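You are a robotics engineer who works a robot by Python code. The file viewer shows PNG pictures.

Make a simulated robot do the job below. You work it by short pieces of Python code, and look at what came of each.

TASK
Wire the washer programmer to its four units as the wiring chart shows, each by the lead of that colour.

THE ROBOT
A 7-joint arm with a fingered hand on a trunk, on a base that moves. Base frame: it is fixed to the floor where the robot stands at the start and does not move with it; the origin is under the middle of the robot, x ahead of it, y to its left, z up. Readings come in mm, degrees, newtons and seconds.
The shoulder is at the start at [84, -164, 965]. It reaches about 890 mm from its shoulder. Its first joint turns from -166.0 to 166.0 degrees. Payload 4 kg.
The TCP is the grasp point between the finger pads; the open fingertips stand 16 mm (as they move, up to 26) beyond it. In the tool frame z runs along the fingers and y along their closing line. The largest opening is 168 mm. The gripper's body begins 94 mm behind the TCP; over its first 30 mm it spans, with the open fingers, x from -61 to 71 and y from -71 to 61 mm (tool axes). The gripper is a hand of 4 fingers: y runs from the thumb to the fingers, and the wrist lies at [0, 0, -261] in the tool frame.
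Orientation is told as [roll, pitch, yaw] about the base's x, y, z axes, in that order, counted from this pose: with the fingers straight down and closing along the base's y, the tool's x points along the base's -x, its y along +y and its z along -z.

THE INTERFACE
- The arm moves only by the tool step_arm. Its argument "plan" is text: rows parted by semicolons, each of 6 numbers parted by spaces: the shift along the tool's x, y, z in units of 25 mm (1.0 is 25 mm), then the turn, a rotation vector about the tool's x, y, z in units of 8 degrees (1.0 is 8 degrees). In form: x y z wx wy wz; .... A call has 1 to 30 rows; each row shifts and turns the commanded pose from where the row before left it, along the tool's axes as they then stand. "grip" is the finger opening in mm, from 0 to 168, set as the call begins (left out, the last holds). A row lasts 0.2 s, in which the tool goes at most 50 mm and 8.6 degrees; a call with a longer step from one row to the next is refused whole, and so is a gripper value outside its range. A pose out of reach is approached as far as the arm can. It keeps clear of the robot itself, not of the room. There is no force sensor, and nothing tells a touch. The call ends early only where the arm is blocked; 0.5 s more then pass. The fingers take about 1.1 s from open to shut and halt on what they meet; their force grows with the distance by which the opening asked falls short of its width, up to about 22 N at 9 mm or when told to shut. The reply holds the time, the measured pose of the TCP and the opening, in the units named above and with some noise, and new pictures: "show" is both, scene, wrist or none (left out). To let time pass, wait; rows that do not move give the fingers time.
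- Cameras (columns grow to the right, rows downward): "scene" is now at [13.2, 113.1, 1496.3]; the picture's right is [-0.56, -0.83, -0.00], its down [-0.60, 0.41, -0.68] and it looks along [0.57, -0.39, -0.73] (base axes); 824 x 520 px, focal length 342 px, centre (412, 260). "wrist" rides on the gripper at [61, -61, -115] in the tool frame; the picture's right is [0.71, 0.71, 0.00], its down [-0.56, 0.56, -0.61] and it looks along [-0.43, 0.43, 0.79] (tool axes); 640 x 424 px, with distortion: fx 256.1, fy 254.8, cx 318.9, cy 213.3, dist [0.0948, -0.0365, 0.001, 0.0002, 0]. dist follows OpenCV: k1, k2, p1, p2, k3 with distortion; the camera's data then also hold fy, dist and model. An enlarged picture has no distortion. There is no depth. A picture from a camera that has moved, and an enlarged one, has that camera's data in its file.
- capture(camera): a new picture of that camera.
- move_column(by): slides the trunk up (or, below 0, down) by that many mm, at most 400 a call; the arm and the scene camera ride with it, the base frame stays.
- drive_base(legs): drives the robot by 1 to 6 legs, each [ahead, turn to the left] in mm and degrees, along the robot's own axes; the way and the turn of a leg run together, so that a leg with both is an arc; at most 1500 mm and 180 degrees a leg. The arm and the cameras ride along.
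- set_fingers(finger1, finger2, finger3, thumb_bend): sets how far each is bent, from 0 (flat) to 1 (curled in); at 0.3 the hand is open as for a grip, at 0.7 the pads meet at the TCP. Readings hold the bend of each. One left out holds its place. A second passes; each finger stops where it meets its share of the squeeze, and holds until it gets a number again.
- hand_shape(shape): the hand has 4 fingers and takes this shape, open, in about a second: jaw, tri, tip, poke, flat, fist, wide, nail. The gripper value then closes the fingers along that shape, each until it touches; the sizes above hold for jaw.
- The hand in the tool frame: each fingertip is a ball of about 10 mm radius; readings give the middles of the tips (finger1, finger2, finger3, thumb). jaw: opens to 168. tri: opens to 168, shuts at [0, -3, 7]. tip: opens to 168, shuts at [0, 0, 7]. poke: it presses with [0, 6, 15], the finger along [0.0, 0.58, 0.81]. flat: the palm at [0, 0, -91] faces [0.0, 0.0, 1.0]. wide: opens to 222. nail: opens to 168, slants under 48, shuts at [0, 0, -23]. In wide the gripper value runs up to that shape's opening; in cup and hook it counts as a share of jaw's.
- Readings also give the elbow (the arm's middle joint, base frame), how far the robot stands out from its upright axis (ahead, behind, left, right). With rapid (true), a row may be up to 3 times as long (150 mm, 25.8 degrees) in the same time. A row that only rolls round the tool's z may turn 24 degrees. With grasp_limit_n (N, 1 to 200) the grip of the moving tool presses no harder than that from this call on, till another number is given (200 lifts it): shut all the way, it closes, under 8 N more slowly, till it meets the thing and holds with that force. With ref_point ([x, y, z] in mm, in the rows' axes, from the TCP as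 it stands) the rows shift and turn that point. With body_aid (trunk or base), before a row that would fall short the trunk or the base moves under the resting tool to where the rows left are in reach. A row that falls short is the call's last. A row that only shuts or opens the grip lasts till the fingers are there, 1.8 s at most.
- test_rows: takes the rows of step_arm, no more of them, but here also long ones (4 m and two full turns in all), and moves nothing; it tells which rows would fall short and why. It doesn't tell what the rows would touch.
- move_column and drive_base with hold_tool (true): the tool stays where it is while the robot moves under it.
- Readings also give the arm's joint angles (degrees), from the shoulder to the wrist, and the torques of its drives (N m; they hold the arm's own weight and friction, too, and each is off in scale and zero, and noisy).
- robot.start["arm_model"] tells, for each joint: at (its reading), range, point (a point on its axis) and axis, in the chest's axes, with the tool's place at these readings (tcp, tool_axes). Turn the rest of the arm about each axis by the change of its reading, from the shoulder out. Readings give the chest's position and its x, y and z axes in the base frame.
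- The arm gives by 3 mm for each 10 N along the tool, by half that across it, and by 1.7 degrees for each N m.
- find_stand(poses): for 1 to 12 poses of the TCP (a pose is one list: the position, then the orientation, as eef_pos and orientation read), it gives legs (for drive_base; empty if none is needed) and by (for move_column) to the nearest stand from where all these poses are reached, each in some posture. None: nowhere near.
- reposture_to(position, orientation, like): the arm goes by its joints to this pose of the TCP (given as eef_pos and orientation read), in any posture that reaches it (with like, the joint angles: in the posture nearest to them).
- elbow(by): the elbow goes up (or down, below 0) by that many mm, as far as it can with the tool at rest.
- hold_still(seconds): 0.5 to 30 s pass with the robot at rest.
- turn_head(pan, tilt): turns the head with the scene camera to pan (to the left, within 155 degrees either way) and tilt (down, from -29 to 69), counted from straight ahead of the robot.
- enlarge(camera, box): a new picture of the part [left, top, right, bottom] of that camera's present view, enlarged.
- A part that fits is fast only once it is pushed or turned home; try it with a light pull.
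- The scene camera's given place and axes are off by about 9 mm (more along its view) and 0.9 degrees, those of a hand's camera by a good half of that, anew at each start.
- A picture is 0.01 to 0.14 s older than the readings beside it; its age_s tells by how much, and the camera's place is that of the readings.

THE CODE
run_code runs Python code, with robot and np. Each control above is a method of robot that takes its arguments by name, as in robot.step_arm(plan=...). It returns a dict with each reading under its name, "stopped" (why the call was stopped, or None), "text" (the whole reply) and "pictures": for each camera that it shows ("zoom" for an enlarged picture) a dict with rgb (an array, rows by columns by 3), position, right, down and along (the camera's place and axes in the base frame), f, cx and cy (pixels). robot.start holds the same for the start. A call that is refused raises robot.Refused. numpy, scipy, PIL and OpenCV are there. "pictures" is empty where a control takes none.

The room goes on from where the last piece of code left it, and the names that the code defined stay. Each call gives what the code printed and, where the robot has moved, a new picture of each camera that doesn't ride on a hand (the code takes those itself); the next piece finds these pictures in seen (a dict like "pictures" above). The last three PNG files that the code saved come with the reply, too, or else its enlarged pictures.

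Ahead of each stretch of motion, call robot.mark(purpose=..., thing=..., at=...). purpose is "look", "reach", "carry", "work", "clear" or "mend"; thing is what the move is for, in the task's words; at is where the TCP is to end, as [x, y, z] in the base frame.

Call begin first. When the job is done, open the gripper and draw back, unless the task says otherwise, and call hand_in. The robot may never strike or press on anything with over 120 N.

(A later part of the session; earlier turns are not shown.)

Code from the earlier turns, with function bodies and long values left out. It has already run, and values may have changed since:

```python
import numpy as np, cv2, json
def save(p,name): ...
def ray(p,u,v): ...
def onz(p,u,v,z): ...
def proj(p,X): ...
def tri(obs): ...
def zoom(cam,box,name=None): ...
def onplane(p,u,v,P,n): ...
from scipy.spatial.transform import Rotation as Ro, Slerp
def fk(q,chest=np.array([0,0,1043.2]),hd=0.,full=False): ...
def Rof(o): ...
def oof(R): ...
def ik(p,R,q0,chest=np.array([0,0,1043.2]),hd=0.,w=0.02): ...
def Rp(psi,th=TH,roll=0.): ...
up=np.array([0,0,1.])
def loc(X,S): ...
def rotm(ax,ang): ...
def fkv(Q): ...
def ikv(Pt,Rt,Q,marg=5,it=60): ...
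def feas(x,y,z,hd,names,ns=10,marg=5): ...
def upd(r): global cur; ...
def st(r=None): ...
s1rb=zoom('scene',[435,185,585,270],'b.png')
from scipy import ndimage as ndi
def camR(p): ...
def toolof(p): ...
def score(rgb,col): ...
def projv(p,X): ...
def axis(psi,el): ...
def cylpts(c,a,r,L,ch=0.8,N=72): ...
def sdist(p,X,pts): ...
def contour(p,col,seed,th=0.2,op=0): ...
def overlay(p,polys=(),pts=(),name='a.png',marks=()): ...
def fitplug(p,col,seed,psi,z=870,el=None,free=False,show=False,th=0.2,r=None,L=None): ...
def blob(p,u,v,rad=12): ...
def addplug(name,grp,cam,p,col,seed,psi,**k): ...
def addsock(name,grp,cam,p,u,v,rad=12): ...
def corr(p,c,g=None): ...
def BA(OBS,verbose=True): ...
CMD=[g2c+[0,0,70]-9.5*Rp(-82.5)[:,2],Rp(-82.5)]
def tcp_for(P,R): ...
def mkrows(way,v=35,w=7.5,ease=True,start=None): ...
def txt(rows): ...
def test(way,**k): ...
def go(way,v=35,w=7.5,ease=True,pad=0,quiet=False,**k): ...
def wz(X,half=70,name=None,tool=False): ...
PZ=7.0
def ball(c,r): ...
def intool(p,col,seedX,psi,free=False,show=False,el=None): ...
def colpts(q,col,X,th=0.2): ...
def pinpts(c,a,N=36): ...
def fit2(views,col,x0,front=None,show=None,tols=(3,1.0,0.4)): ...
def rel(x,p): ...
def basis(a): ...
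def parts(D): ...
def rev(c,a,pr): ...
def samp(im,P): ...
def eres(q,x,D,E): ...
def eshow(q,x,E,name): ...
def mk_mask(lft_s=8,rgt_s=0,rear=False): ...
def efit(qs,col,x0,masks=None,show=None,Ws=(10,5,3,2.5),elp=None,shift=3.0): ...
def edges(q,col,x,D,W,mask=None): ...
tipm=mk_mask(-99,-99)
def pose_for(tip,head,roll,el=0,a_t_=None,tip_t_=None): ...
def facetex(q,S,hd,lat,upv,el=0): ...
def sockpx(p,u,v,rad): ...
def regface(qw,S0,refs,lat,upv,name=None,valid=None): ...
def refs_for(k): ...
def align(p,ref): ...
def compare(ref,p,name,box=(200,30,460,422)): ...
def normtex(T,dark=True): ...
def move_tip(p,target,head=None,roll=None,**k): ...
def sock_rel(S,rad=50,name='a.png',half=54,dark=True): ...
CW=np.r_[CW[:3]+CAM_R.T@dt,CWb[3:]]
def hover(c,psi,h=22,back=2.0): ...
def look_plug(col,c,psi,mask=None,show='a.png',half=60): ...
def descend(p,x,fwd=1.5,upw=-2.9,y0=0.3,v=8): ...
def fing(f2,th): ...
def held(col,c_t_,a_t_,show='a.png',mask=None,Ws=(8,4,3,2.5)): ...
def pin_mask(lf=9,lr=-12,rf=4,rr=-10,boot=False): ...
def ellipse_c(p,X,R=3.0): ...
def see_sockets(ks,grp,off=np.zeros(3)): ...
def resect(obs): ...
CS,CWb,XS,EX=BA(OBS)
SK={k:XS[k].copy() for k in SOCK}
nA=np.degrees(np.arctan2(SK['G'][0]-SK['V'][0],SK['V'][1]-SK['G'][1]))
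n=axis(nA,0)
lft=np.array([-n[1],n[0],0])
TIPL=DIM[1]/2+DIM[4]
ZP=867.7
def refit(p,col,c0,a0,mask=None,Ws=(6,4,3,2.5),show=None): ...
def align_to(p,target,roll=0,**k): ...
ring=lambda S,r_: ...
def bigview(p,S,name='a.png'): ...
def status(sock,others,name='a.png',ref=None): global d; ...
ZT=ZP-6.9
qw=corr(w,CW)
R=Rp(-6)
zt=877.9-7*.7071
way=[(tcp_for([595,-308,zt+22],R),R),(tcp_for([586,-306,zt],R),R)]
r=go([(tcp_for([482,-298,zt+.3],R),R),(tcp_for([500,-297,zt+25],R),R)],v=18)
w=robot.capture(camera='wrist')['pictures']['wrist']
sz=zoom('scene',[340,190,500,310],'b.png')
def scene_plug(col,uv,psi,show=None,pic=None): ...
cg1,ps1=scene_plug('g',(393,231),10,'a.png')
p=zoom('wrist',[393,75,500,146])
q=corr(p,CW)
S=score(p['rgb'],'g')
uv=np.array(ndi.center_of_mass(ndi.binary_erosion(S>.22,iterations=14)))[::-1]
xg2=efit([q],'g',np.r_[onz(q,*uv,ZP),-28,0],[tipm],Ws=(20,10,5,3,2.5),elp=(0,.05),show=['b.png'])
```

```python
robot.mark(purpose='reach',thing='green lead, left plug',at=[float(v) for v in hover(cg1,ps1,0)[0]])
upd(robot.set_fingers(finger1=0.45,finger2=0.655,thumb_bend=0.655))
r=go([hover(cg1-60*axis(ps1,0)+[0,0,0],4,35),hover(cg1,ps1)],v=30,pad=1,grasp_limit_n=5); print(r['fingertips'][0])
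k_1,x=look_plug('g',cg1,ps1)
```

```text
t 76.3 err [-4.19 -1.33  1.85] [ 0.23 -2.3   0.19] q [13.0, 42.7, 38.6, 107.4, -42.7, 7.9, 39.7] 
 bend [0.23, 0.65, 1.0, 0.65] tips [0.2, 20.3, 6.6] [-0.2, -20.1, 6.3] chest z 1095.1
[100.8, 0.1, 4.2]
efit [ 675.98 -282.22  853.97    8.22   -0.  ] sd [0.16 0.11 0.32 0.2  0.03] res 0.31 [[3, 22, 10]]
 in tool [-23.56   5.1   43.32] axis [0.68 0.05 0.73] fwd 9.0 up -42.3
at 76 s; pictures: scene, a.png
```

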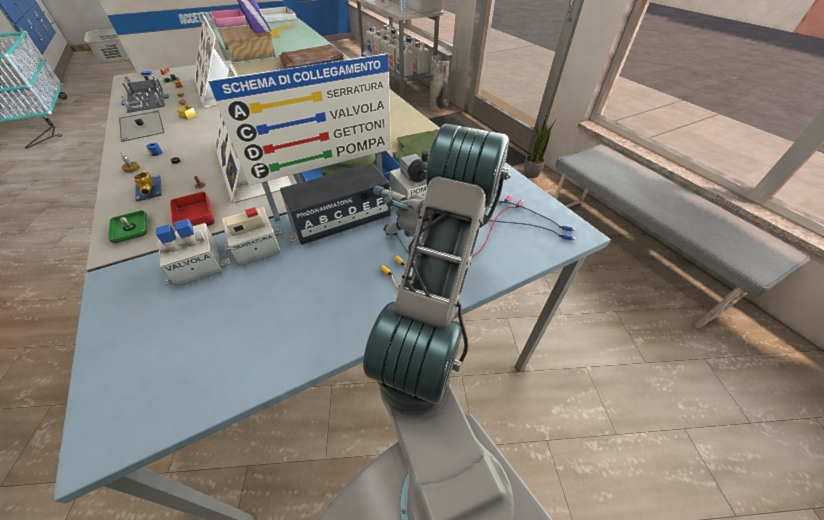

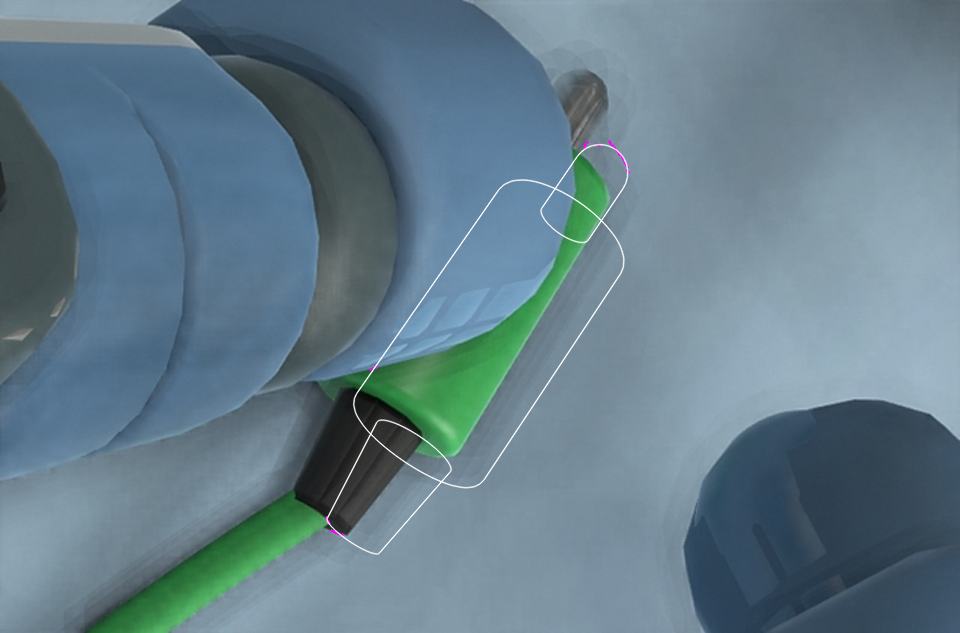

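```python
print(cur['joint torques'])
robot.mark(purpose='mend',thing='front finger off the programmer',at=[float(v) for v in CMD[0]-22*n])
p_h=CMD[0].copy()
r=go([(p_h-22*n,CMD[1])],v=15,grasp_limit_n=10)
upd(robot.set_fingers(finger1=0.45)); print(cur['bend'],cur['fingertips'][0])
k_1,x=look_plug('g',cg1,ps1,mask=mk_mask(-99,-99),show=None) if False else (None,None)
w=robot.capture(camera='wrist')['pictures']['wrist']; save(w,'a.png')
```

```text
[-3.91, -3.29, -13.15, -6.57, -2.31, -2.01, 0.18]
t 77.2 err [ 2.21 -0.26  0.05] [ 0.11 -0.18  0.17] q [12.9, 43.9, 36.0, 110.7, -41.7, 9.4, 38.5] 
 bend [0.23, 0.65, 1.0, 0.65] tips [0.2, 20.3, 6.6] [-0.2, -20.1, 6.3] chest z 1093.3
[0.29, 0.65, 1.0, 0.65] [93.6, 0.2, 6.3]
at 78 s; pictures: scene, a.png
```

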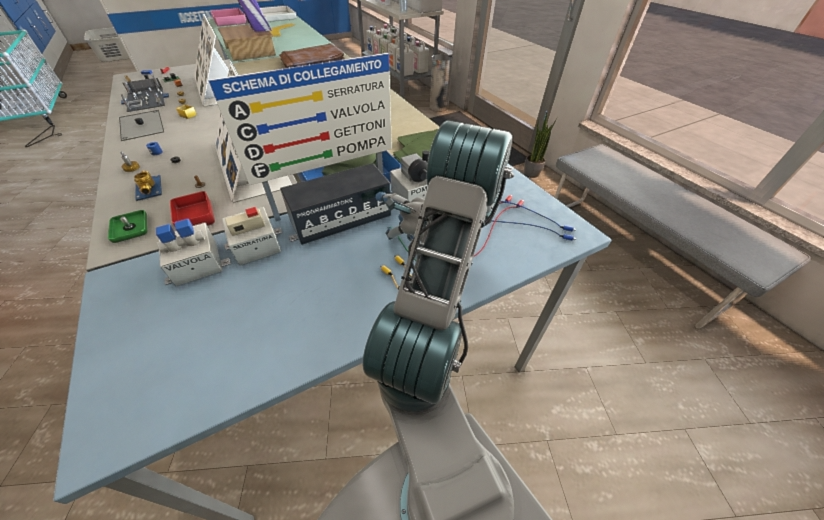

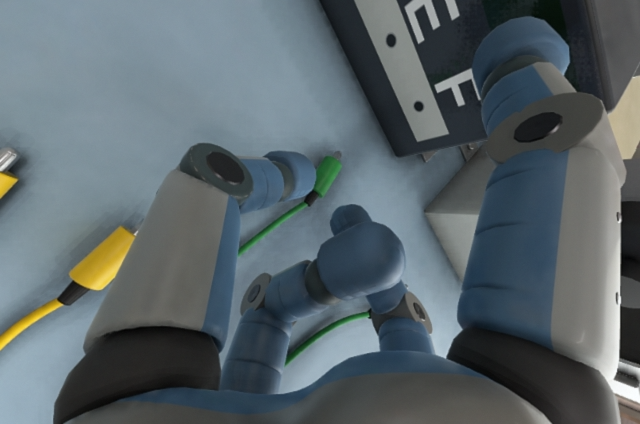

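```python
k_1,x=look_plug('g',cg1,ps1,mask=mk_mask(4,-99))
for i in range(4):
    r=upd(robot.hold_still(seconds=0.7)); print(r['clock'],r['bend'],r['fingertips'][0])
    if r['bend'][0]>0.43: break
```

```text
efit [ 668.96 -273.23  869.55   11.03    0.  ] sd [0.06 0.04 0.11 0.05 0.03] res 0.13 [[229, 33, 39]]
 in tool [-1.46  1.67 39.57] axis [ 0.71 -0.    0.71] fwd 22.0 up -24.1
79.2 [0.32, 0.65, 1.0, 0.65] [89.0, 0.0, 6.7]
79.9 [0.34, 0.65, 1.0, 0.65] [85.4, 0.0, 7.7]
80.6 [0.35, 0.65, 1.0, 0.65] [81.5, 0.2, 8.7]
81.3 [0.37, 0.65, 1.0, 0.65] [77.9, -0.3, 8.9]
at 81 s; pictures: scene, a.png
```

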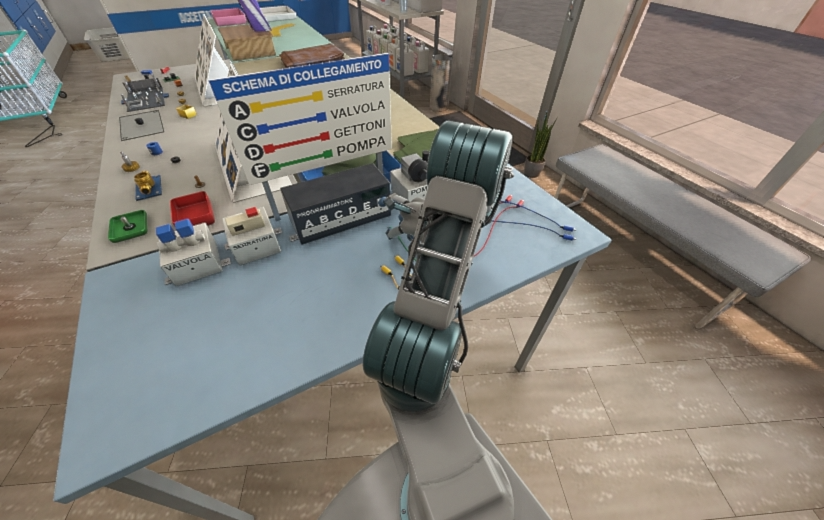

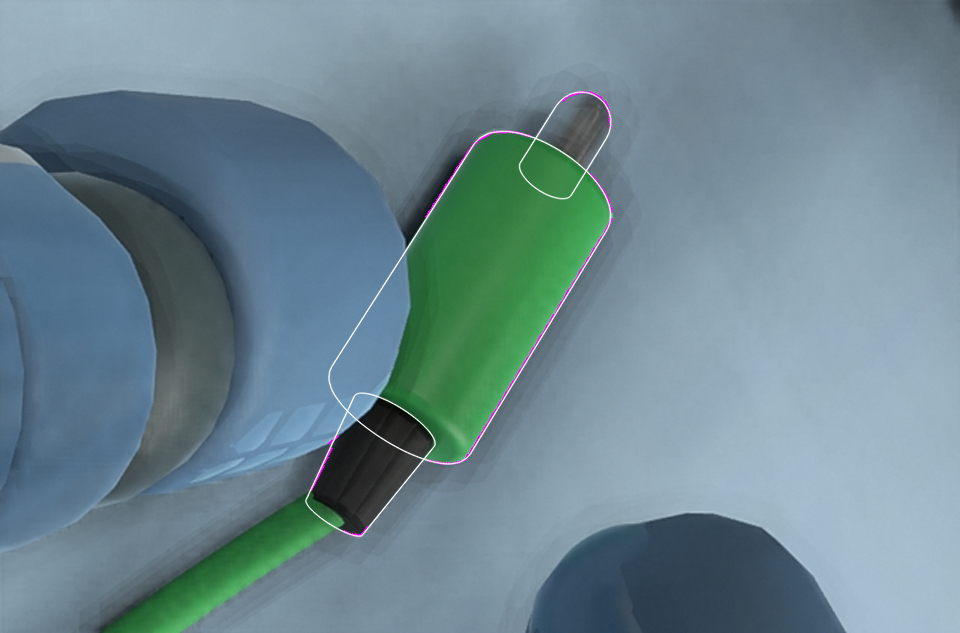

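```python
robot.mark(purpose='reach',thing='green lead, left plug',at=[float(v) for v in hover(cg1,ps1,0)[0]])
tq0=np.array(cur['joint torques'])
def descend(p,x,fwd=1.5,upw=-3.2,y0=0.2,v=8,mid=12,**k):
    t,Rt=toolof(p); R=Rp(x[3]); want=x[:3]-fwd*axis(x[3],0)-[0,0,upw]-y0*R[:,1]; d=want-(t+PZ*Rt[:,2])
    Rn=R@Rt.T@CMD[1] if abs(np.degrees(Ro.from_matrix(R@Rt.T).magnitude()))>.9 else CMD[1]
    Pn=CMD[0]+PZ*CMD[1][:,2]+d; print('descend',d)
    way=[(tcp_for(Pn+[0,0,mid],Rn),Rn)] if -d[2]>mid+2 else []
    return go(way+[(tcp_for(Pn,Rn),Rn)],v=v,pad=1,**k)
r=descend(k_1,x,grasp_limit_n=5); print(np.array(r['joint torques'])-tq0,r['fingertips'][0])
k_2,x=look_plug('g',x[:3],x[3],mask=mk_mask(-99,-99))
```

```text
descend [ 20.4    2.46 -20.87]
t 83.2 err [ 0.5   0.48 -0.28] [ 0.3  -0.05  0.29] q [12.3, 41.8, 40.9, 106.9, -40.3, 7.1, 39.6] 
 bend [0.4, 0.65, 1.0, 0.65] tips [0.2, 20.3, 6.6] [-0.2, -20.1, 6.3] chest z 1093.3
[-0.32  0.31 -0.91  0.16  0.08  0.02 -0.01] [73.6, 0.1, 8.9]
efit [ 668.59 -272.74  869.35   10.88    0.  ] sd [0.03 0.02 0.05 0.03 0.03] res 0.09 [[384, 36, 72]]
 in tool [-0.24  0.14 11.16] axis [0.71 0.   0.71] fwd 2.8 up -3.1
at 83 s; pictures: scene, a.png
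```

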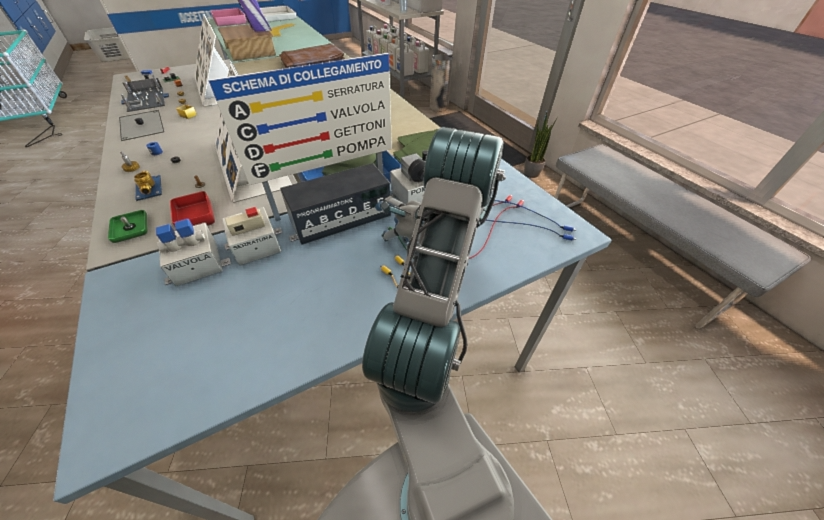

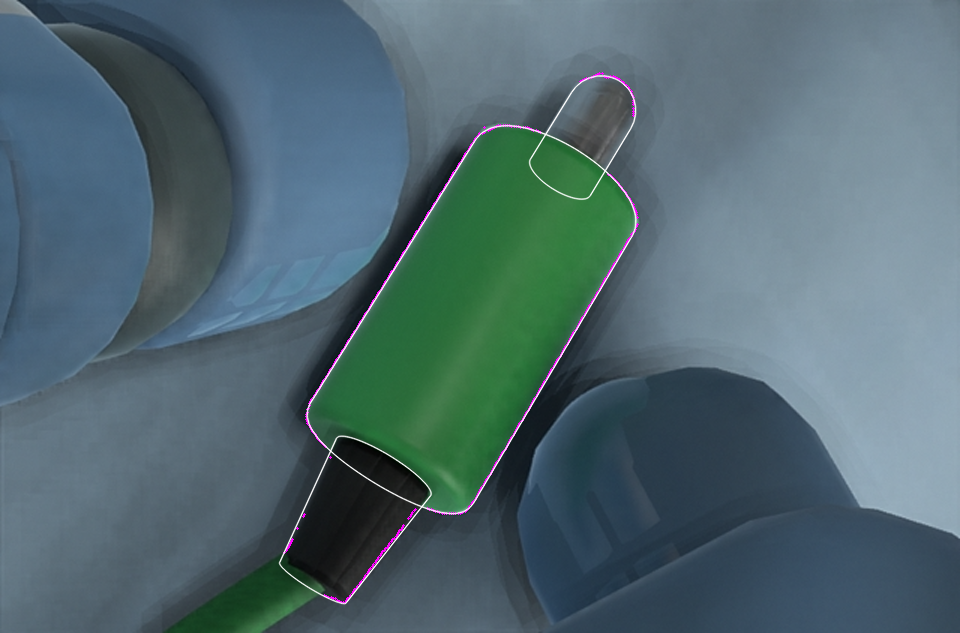

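```python
tq0=np.array(cur['joint torques']); c_t,a_t=rel(x,k_2)
fing(0.74,0.74)
k_3,x,c_t,a_t=held('g',c_t,a_t,Ws=(16,8,4,3,2.5),mask=pin_mask()); print(toolof(k_3)[0]-toolof(k_2)[0])
```

```text
in tool [-0.24  0.14 11.16] axis [0.71 0.   0.71] fwd 2.8 up -3.1
bend [0.41, 0.68, 1.0, 0.69] [ 0.2 13.4  6. ] [ -0.3 -13.7   7.9] dist 27.2 dq [ 0.52 -0.04  0.37  0.09  0.04  0.02 -0.02] None
efit [ 668.34 -270.85  869.74   10.27   -0.94] sd [0.04 0.04 0.09 0.11 0.21] res 0.18 [[172, 34, 0]]
 in tool [-0.08 -1.47 11.18] axis [0.69 0.01 0.72] fwd 2.9 up -3.0
[-0.06  0.27  0.29]
at 84 s; pictures: scene, a.png
```

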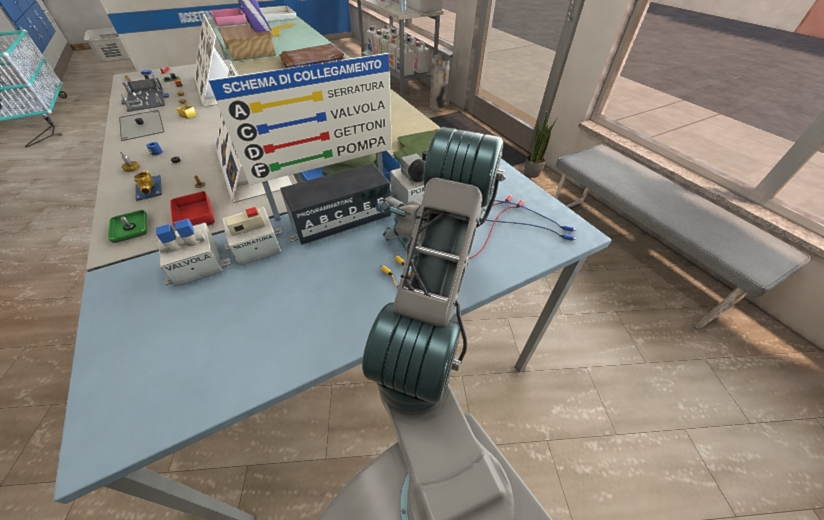

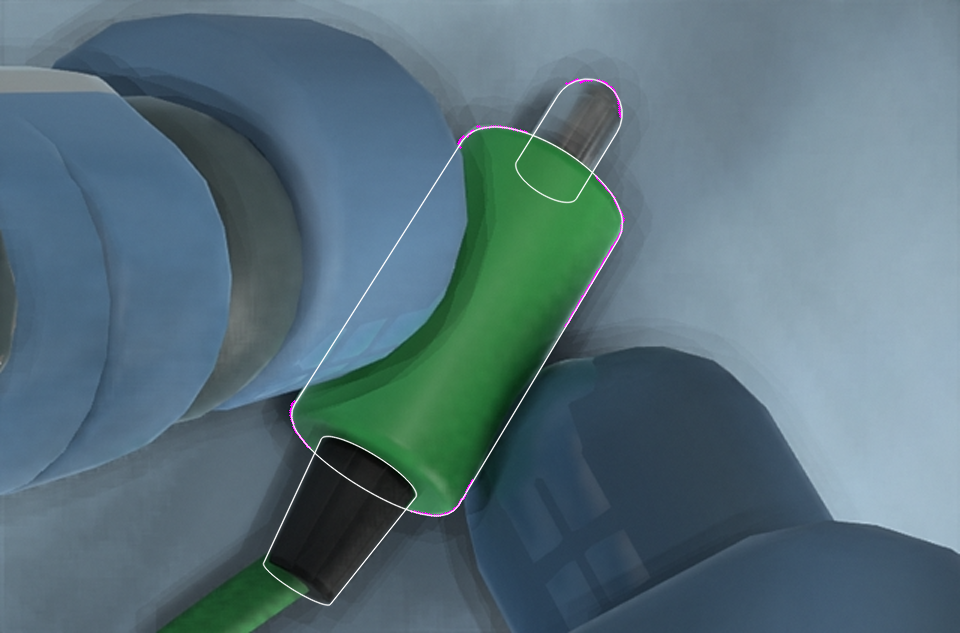

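```python
tip_t=c_t+TIPL*a_t
way=[(CMD[0]+[0,0,8],CMD[1]),pose_for(SK['F']-70*n,nA,0)]
robot.mark(purpose='carry',thing='green lead, plug to socket F',at=[float(v) for v in pose_for(SK['F']+9*n,nA,0)[0]])
r=go(way[:1],v=8,ease=False,quiet=True) if False else go(way,v=10,w=5,pad=1,grasp_limit_n=5)
k_4,x,c_t,a_t=held('g',c_t,a_t,Ws=(16,8,4,3,2.5),mask=pin_mask())
compare(k_3,k_4,'b.png',box=(160,30,460,422))
```

```text
t 86.1 err [-0.54  1.09 -0.01] [0.01 0.15 0.11] q [4.9, 48.6, 28.4, 121.0, -32.6, -3.2, 49.6] 
 bend [0.41, 0.68, 1.0, 0.69] tips [0.2, 13.4, 6.0] [-0.2, -13.0, 8.0] chest z 1093.3
efit [ 647.32 -271.87  901.17   -5.3     2.24] sd [0.04 0.05 0.09 0.11 0.19] res 0.21 [[156, 32, 0]]
 in tool [-0.27 -0.22 12.3 ] axis [0.72 0.01 0.69] fwd 3.6 up -3.9
at 86 s; pictures: scene, a.png, b.png
```

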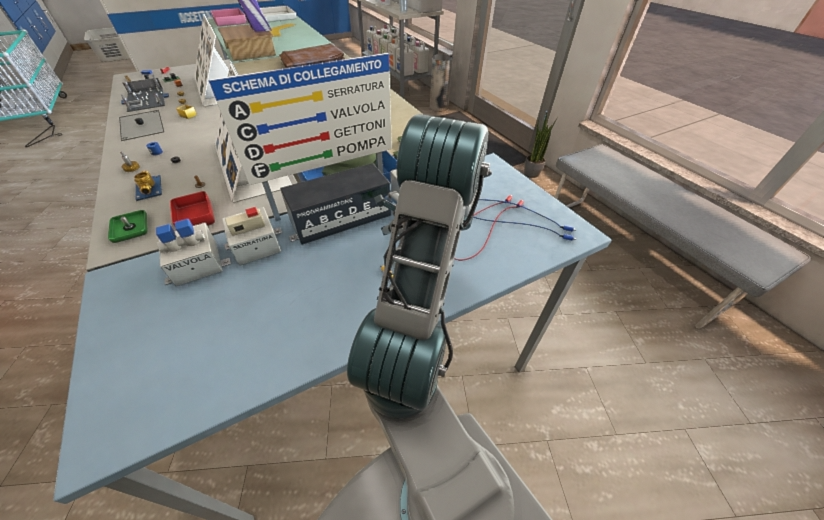

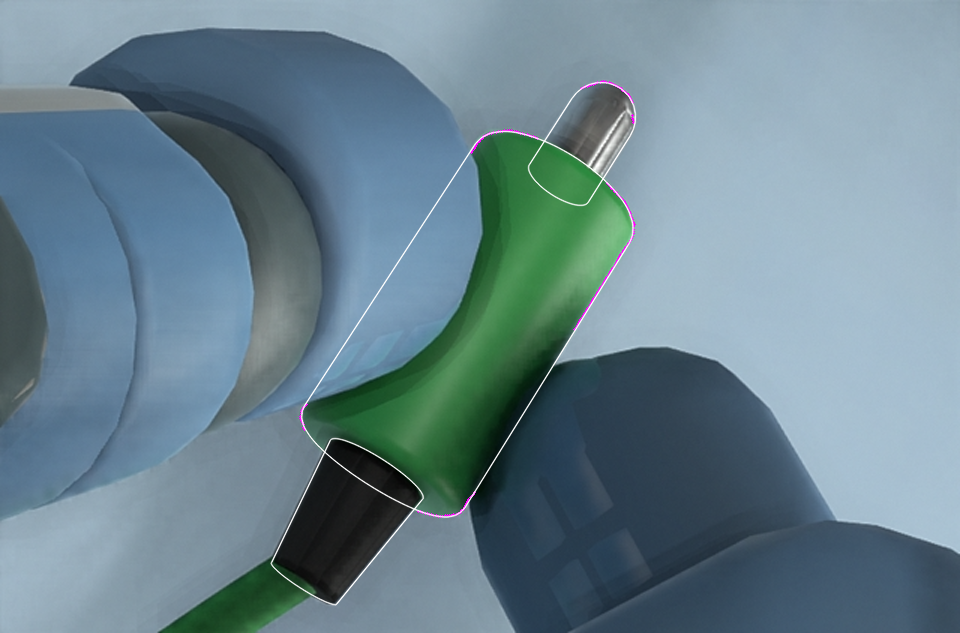

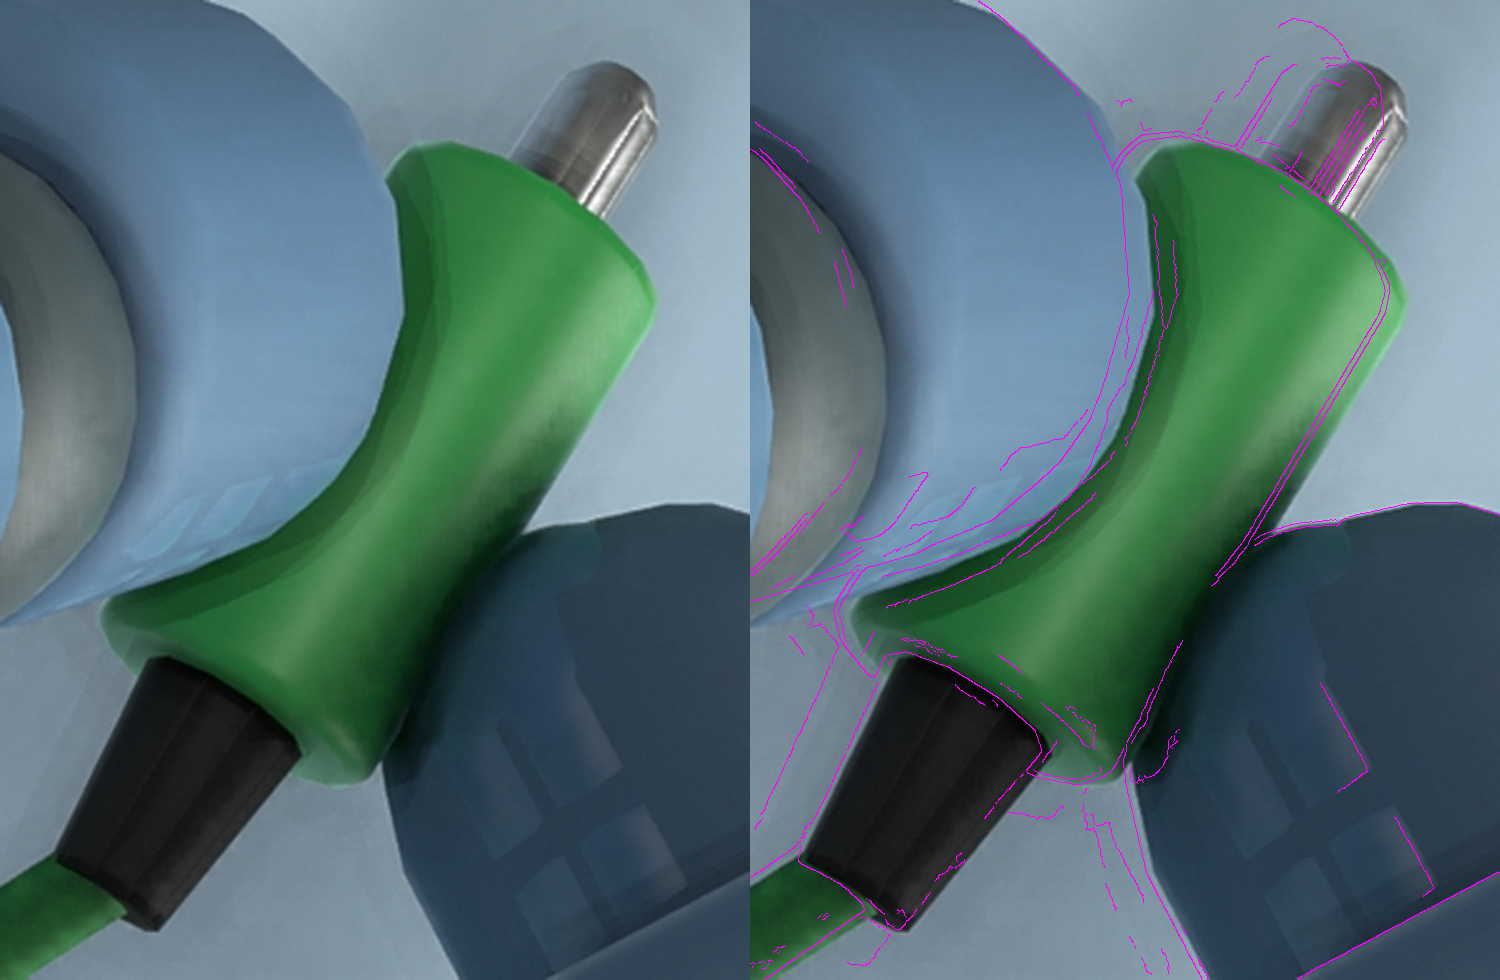

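```python
upd(robot.set_fingers(finger1=0.0)); print(cur['clock'],cur['bend'],cur['fingertips'])
while cur['bend'][0]>0.09:
    upd(robot.hold_still(seconds=0.6)); print(cur['clock'],cur['bend'],cur['fingertips'][0])
    if cur['clock']>94: break
k_5,x,c_t,a_t=held('g',c_t,a_t,Ws=(12,8,4,3,2.5),mask=pin_mask(),show=None); tip_t=c_t+TIPL*a_t; print(tip_t)
compare(k_4,k_5,'b.png',box=(160,30,460,422))
o=see_sockets('EF','w6'); d=resect(o)
```

```text
87.2 [0.37, 0.68, 1.0, 0.69] [[78.6, 0.5, 6.2], [0.2, 13.4, 6.0], [23.3, 0.7, -52.2], [-0.2, -13.0, 8.0]]
87.8 [0.36, 0.68, 1.0, 0.69] [79.7, -0.1, 5.9]
88.4 [0.36, 0.68, 1.0, 0.69] [79.7, -0.1, 5.9]
89.0 [0.36, 0.68, 1.0, 0.69] [79.7, -0.1, 5.9]
89.6 [0.36, 0.68, 1.0, 0.69] [79.7, -0.1, 5.9]
90.2 [0.36, 0.68, 1.0, 0.69] [79.7, -0.1, 5.9]
90.8 [0.36, 0.68, 1.0, 0.69] [79.7, -0.1, 5.9]
91.4 [0.36, 0.68, 1.0, 0.69] [79.7, -0.1, 5.9]
92.0 [0.36, 0.68, 1.0, 0.69] [79.7, -0.1, 5.9]
92.6 [0.36, 0.68, 1.0, 0.69] [79.7, -0.1, 5.9]
93.2 [0.36, 0.68, 1.0, 0.69] [79.7, -0.1, 5.9]
93.8 [0.36, 0.68, 1.0, 0.69] [79.7, -0.1, 5.9]
94.4 [0.36, 0.68, 1.0, 0.69] [79.7, -0.1, 5.9]
efit [ 647.57 -272.09  901.06   -5.32    2.18] sd [0.04 0.05 0.09 0.11 0.19] res 0.22 [[158, 31, 0]]
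 in tool [-0.27 -0.22 12.3 ] axis [0.72 0.01 0.69] fwd 3.6 up -3.9
[15.79 -0.04 27.66]
E [322.78 148.09] r 3.28; F [329.62 203.17] r 3.28; 
offset [0.1  0.82 1.12] res [-0.61  0.45  0.68 -0.51]
at 94 s; pictures: scene, b.png
```

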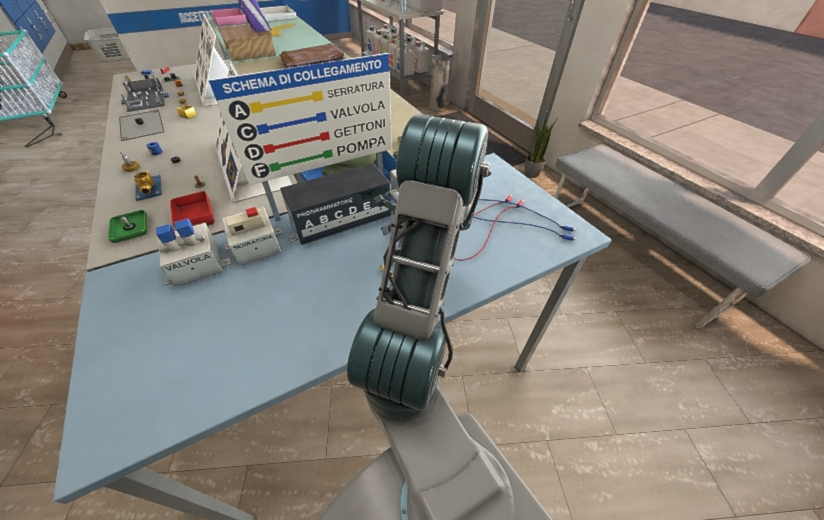

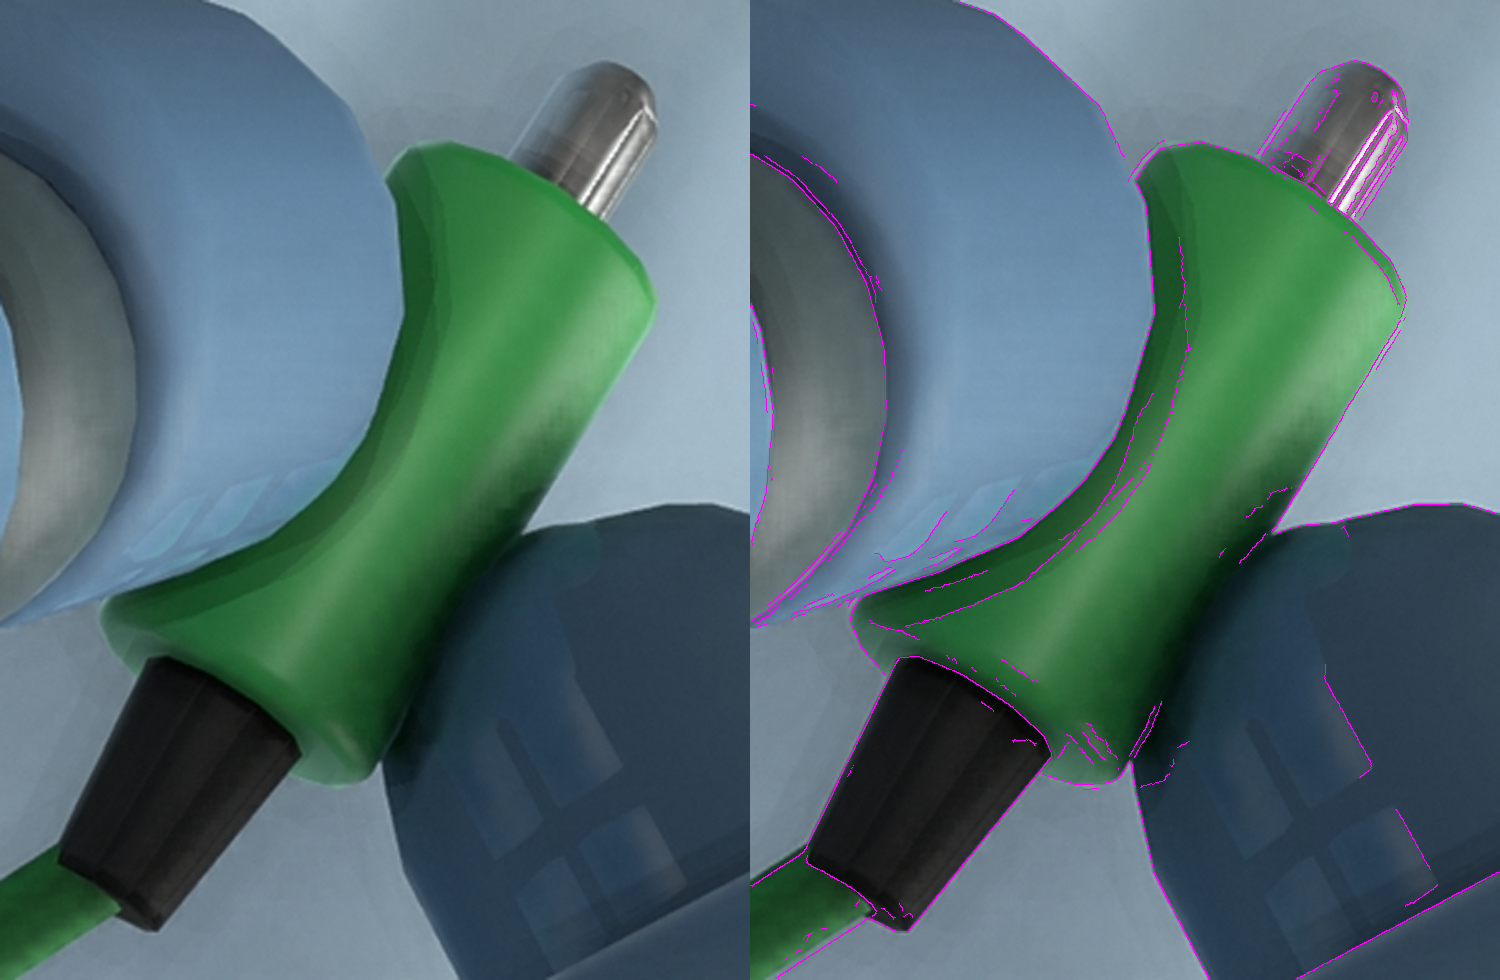

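```python
upd(robot.step_arm(plan='0 0 0 0 0 0',grasp_limit_n=12))
upd(robot.set_fingers(finger1=0.0)); print(cur['clock'],cur['bend'],cur['fingertips']); print(cur['text'][:400])
upd(robot.hold_still(seconds=0.6)); print(cur['clock'],cur['bend'],cur['fingertips'])
```

```text
96.1 [0.18, 0.68, 1.0, 0.69] [[108.8, -0.1, -4.4], [0.2, 13.4, 6.0], [23.3, 0.7, -52.2], [-0.2, -13.0, 8.0]]
clock: 96.1
eef_pos: [639.0, -269.3, 908.6]
orientation: [0.2, 45.8, 175.3]
finger_gap: 95.3
shape: fingers
bend: [0.18, 0.68, 1.0, 0.69]
fingertips: [[108.8, -0.1, -4.4], [0.2, 13.4, 6.0], [23.3, 0.7, -52.2], [-0.2, -13.0, 8.0]]
joint angles: [4.9, 48.6, 28.4, 120.9, -32.6, -3.1, 49.6]
joint torques: [0.34, 0.57, -11.77, -4.68, -1.25, -0.92, -0.03]
elbow: [319.4, -140.0, 1306.8]
trunk travel left
96.7 [0.17, 0.68, 1.0, 0.69] [[110.9, 0.3, -5.0], [0.2, 13.4, 6.0], [23.3, 0.7, -52.2], [-0.2, -13.0, 8.0]]
at 97 s; pictures: scene
```

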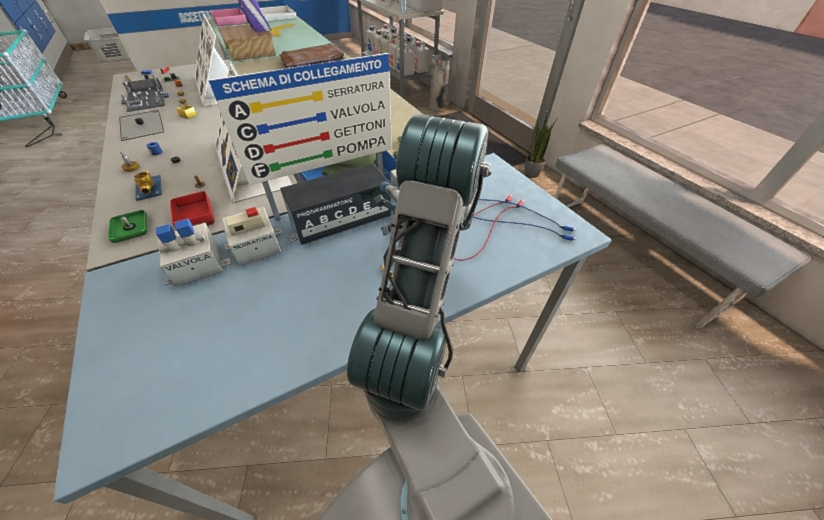

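```python
upd(robot.set_fingers(finger1=0.0)); print(cur['clock'],cur['bend'],cur['fingertips'])
k_6,x,c_t,a_t=held('g',c_t,a_t,Ws=(12,8,4,3,2.5),mask=pin_mask(),show=None); tip_t=c_t+TIPL*a_t; print(tip_t)
o=see_sockets('EF',None,d); d=resect(o); SF=SK['F']+d
p,R=pose_for(SF+9*n,nA,0); print('front tip',loc(p+R@cur['fingertips'][0],SF))
if cur['bend'][0]<0.08:
    r=align_to(o['F'][0],SF-6*n,v=15,pad=2)
    o=see_sockets('EF',None,d); d=resect(o); SF=SK['F']+d
    k_7,x,c_t,a_t=held('g',c_t,a_t,mask=pin_mask(),show='b.png'); tip_t=c_t+TIPL*a_t; print(tip_t)
    t,Rt=toolof(o['F'][0]); print('tip rel',loc(t+Rt@tip_t,SF)); bigview(o['F'][0],SF)
```

```text
97.6 [0.13, 0.68, 1.0, 0.69] [[115.0, -0.3, -7.0], [0.2, 13.4, 6.0], [23.3, 0.7, -52.2], [-0.2, -13.0, 8.0]]
efit [ 647.56 -272.1   901.05   -5.33    2.14] sd [0.04 0.05 0.09 0.11 0.19] res 0.26 [[159, 31, 0]]
 in tool [-0.27 -0.22 12.31] axis [0.72 0.01 0.69] fwd 3.6 up -3.9
[15.78 -0.03 27.68]
E [322.97 148.23] r 3.29; F [323.94 211.79] r 3.28; 
offset [0.11 0.79 1.09] res [-0.61  0.46  0.69 -0.51]
front tip [56.67  0.68 93.67]
at 98 s; pictures: scene, 332_zoom.png, 334_zoom.png, 336_zoom.png
```

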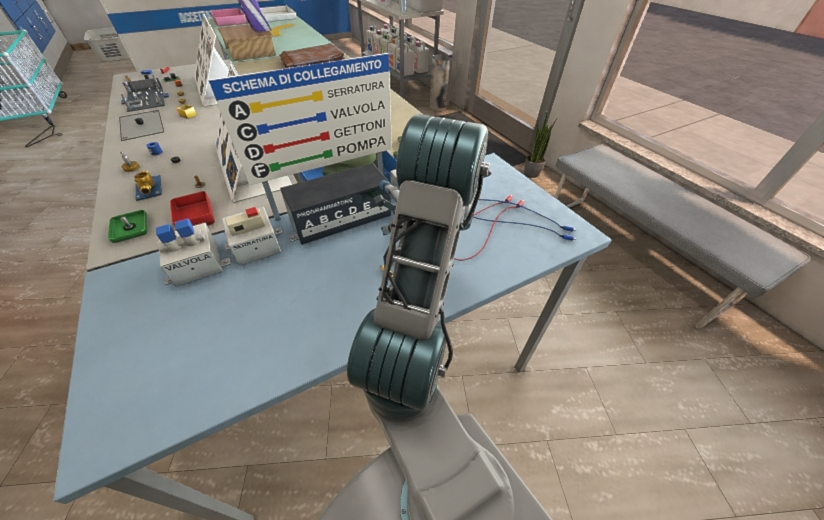

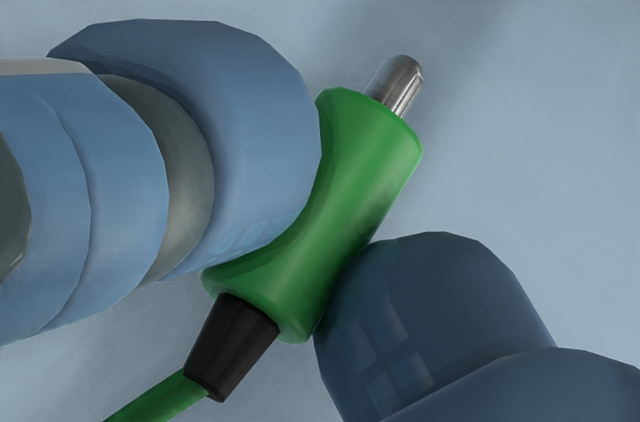

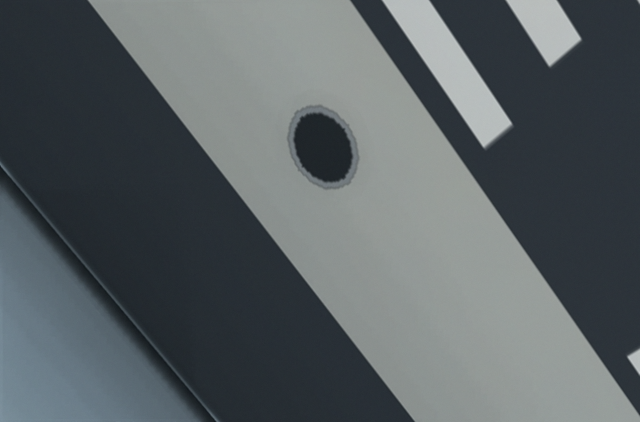

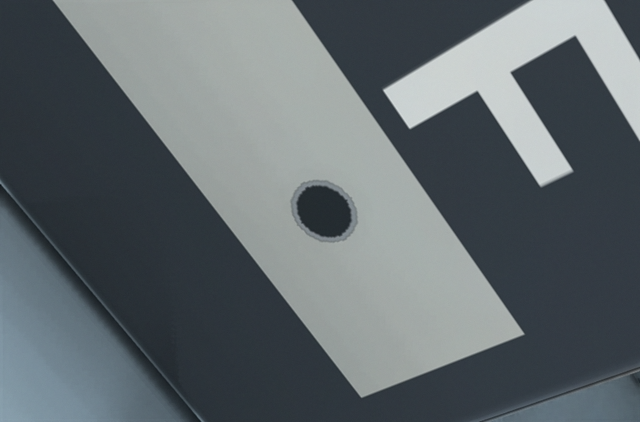

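```python
upd(robot.set_fingers(finger1=0.0)); print(cur['clock'],cur['bend'],cur['fingertips'][0])
r=align_to(o['F'][0],SF-6*n,v=15,pad=2,grasp_limit_n=12); print(r['fingertips'][0])
o=see_sockets('EF',None,d); d=resect(o); SF=SK['F']+d
k_7,x,c_t,a_t=held('g',c_t,a_t,mask=pin_mask(),show='b.png'); tip_t=c_t+TIPL*a_t; print(tip_t)
t,Rt=toolof(o['F'][0]); print('tip rel',loc(t+Rt@tip_t,SF),'front tip',loc(t+Rt@r['fingertips'][0],SF)); bigview(o['F'][0],SF)
```

```text
98.5 [0.09, 0.68, 1.0, 0.69] [120.5, 0.1, -10.1]
shift [63.74  3.38  0.11] turn 2.2
t 100.3 err [-0.43  1.91  0.43] [-0.13 -0.07 -0.13] q [3.5, 40.9, 34.5, 105.9, -26.0, 2.5, 60.8] 
 bend [0.11, 0.68, 1.0, 0.69] tips [0.2, 13.4, 6.0] [-0.2, -13.0, 8.0] chest z 1093.3
[118.2, 0.0, -9.4]
E [312.14 217.73] r 3.33; F [315.24 223.89] r 3.33; 
offset [-1.44  1.01  1.31] res [-0.53  0.53  0.59 -0.6 ]
efit [ 710.11 -272.73  902.97   -5.92    0.58] sd [0.03 0.06 0.1  0.11 0.21] res 0.31 [[162, 33, 0]]
 in tool [-0.15 -0.31 12.08] axis [0.73 0.01 0.69] fwd 3.5 up -3.7
[16.01 -0.03 27.34]
tip rel [-5.86  1.61  0.99] front tip [42.2   1.88 98.37]
at 100 s; pictures: scene, b.png, a.png
```

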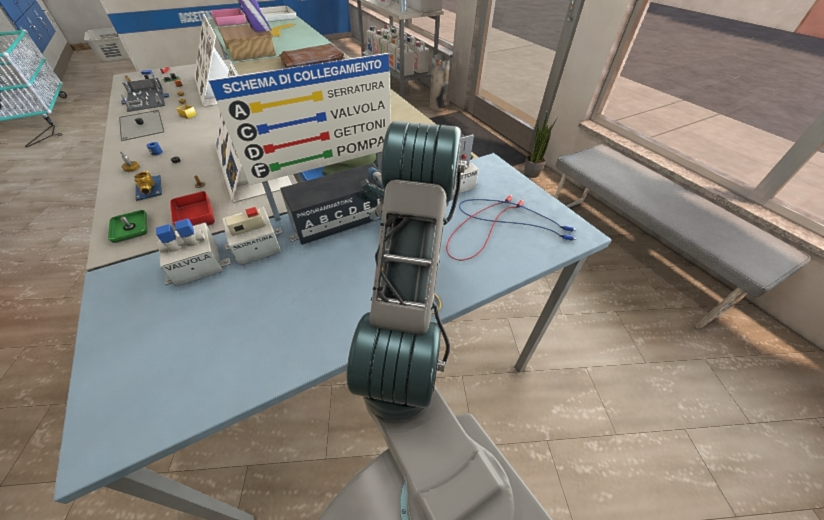

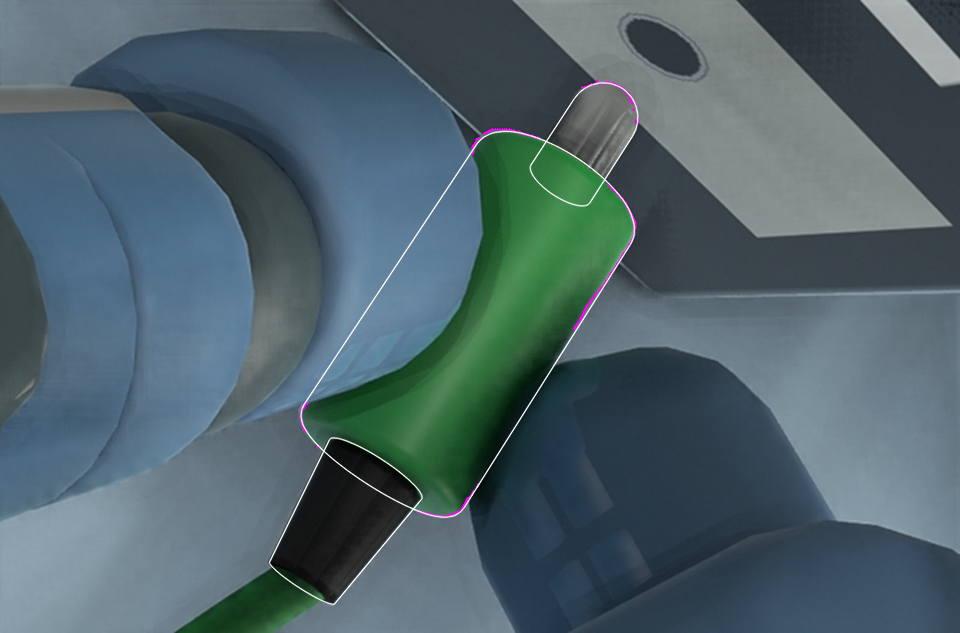

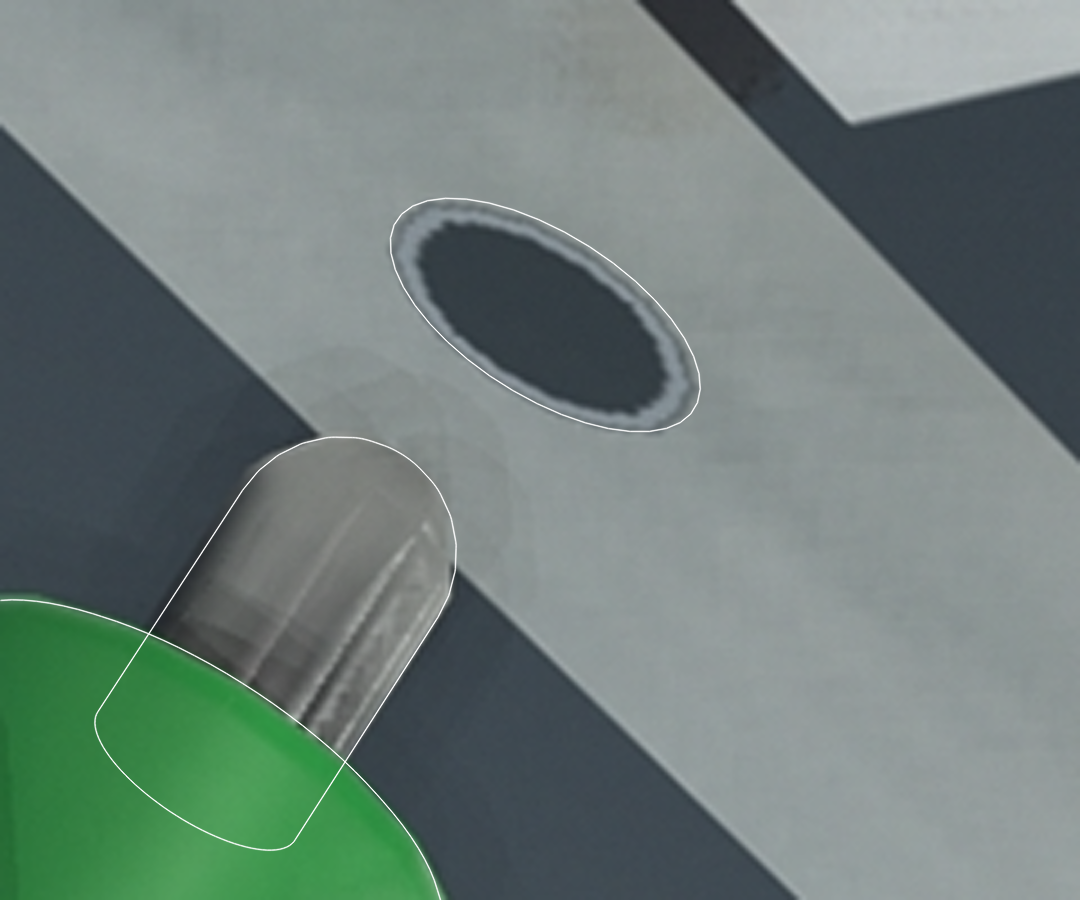

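```python
FR=np.c_[n,lft,up]
def nudge(*vs,pad=1,**k):
    rows=[np.r_[CMD[1].T@(FR@np.array(v,float))/25,0,0,0] for v in vs]+[np.zeros(6)]*pad
    r=upd(robot.step_arm(plan=txt(rows),**k)); CMD[0]=CMD[0]+FR@np.sum(np.array(vs,float),0)
    print('t',r['clock'],r['stopped'],'err',FR.T@(np.array(r['eef_pos'])-CMD[0]),'tips',r['fingertips'][1],r['fingertips'][3],'dq',np.array(r['joint torques'])-tq0); return r
def meas(sock,ks,col,fit=True,ref=None):
    global d,c_t,a_t,tip_t,last
    o=see_sockets(ks,None,d); d=resect(o); S=SK[sock]+d
    pb,x,c,a=held(col,c_t,a_t,mask=pin_mask(),show=None); t,Rt=toolof(pb); last=pb
    print('tip rel: as held',loc(t+Rt@tip_t,S),' by this fit',loc(t+Rt@(c+TIPL*a),S),' axis',x[3]-nA,x[4])
    if fit: c_t,a_t=c,a; tip_t=c+TIPL*a
    bigview(wz([8,0,19],54,tool=True),S)
    if ref is not None: compare(ref,pb,'b.png',box=(160,0,460,392))
    return loc(t+Rt@tip_t,S)
robot.mark(purpose='work',thing='green plug into socket F',at=[float(v) for v in CMD[0]+15*n])
tq0=np.array(cur['joint torques'])
nudge((2.4,-1.6,-1.1),(1.8,0,0))
e=meas('F','EF','g',fit=False)
```

```text
t 101.1 None err [0.1  1.43 0.03] tips [0.2, 13.4, 6.0] [-0.2, -13.0, 8.0] dq [ 0.14  0.   -0.55  0.18  0.16 -0.04  0.04]
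E [324.6 189.4] r 3.18; F [320.34 194.48] r 3.17; 
offset [ 0.8   1.67 -0.17] res [-0.41  0.42  0.47 -0.48]
efit [ 716.14 -275.36  900.36   -4.86    2.66] sd [0.04 0.06 0.1  0.16 0.3 ] res 0.29 [[162, 25, 0]]
 in tool [-0.15 -0.35 12.01] axis [ 0.75 -0.    0.66] fwd 3.4 up -3.6
tip rel: as held [-1.79 -1.11 -0.17]  by this fit [-1.86 -0.68  0.66]  axis 0.6924547634344727 2.6566426377131043
at 101 s; pictures: scene, a.png
```

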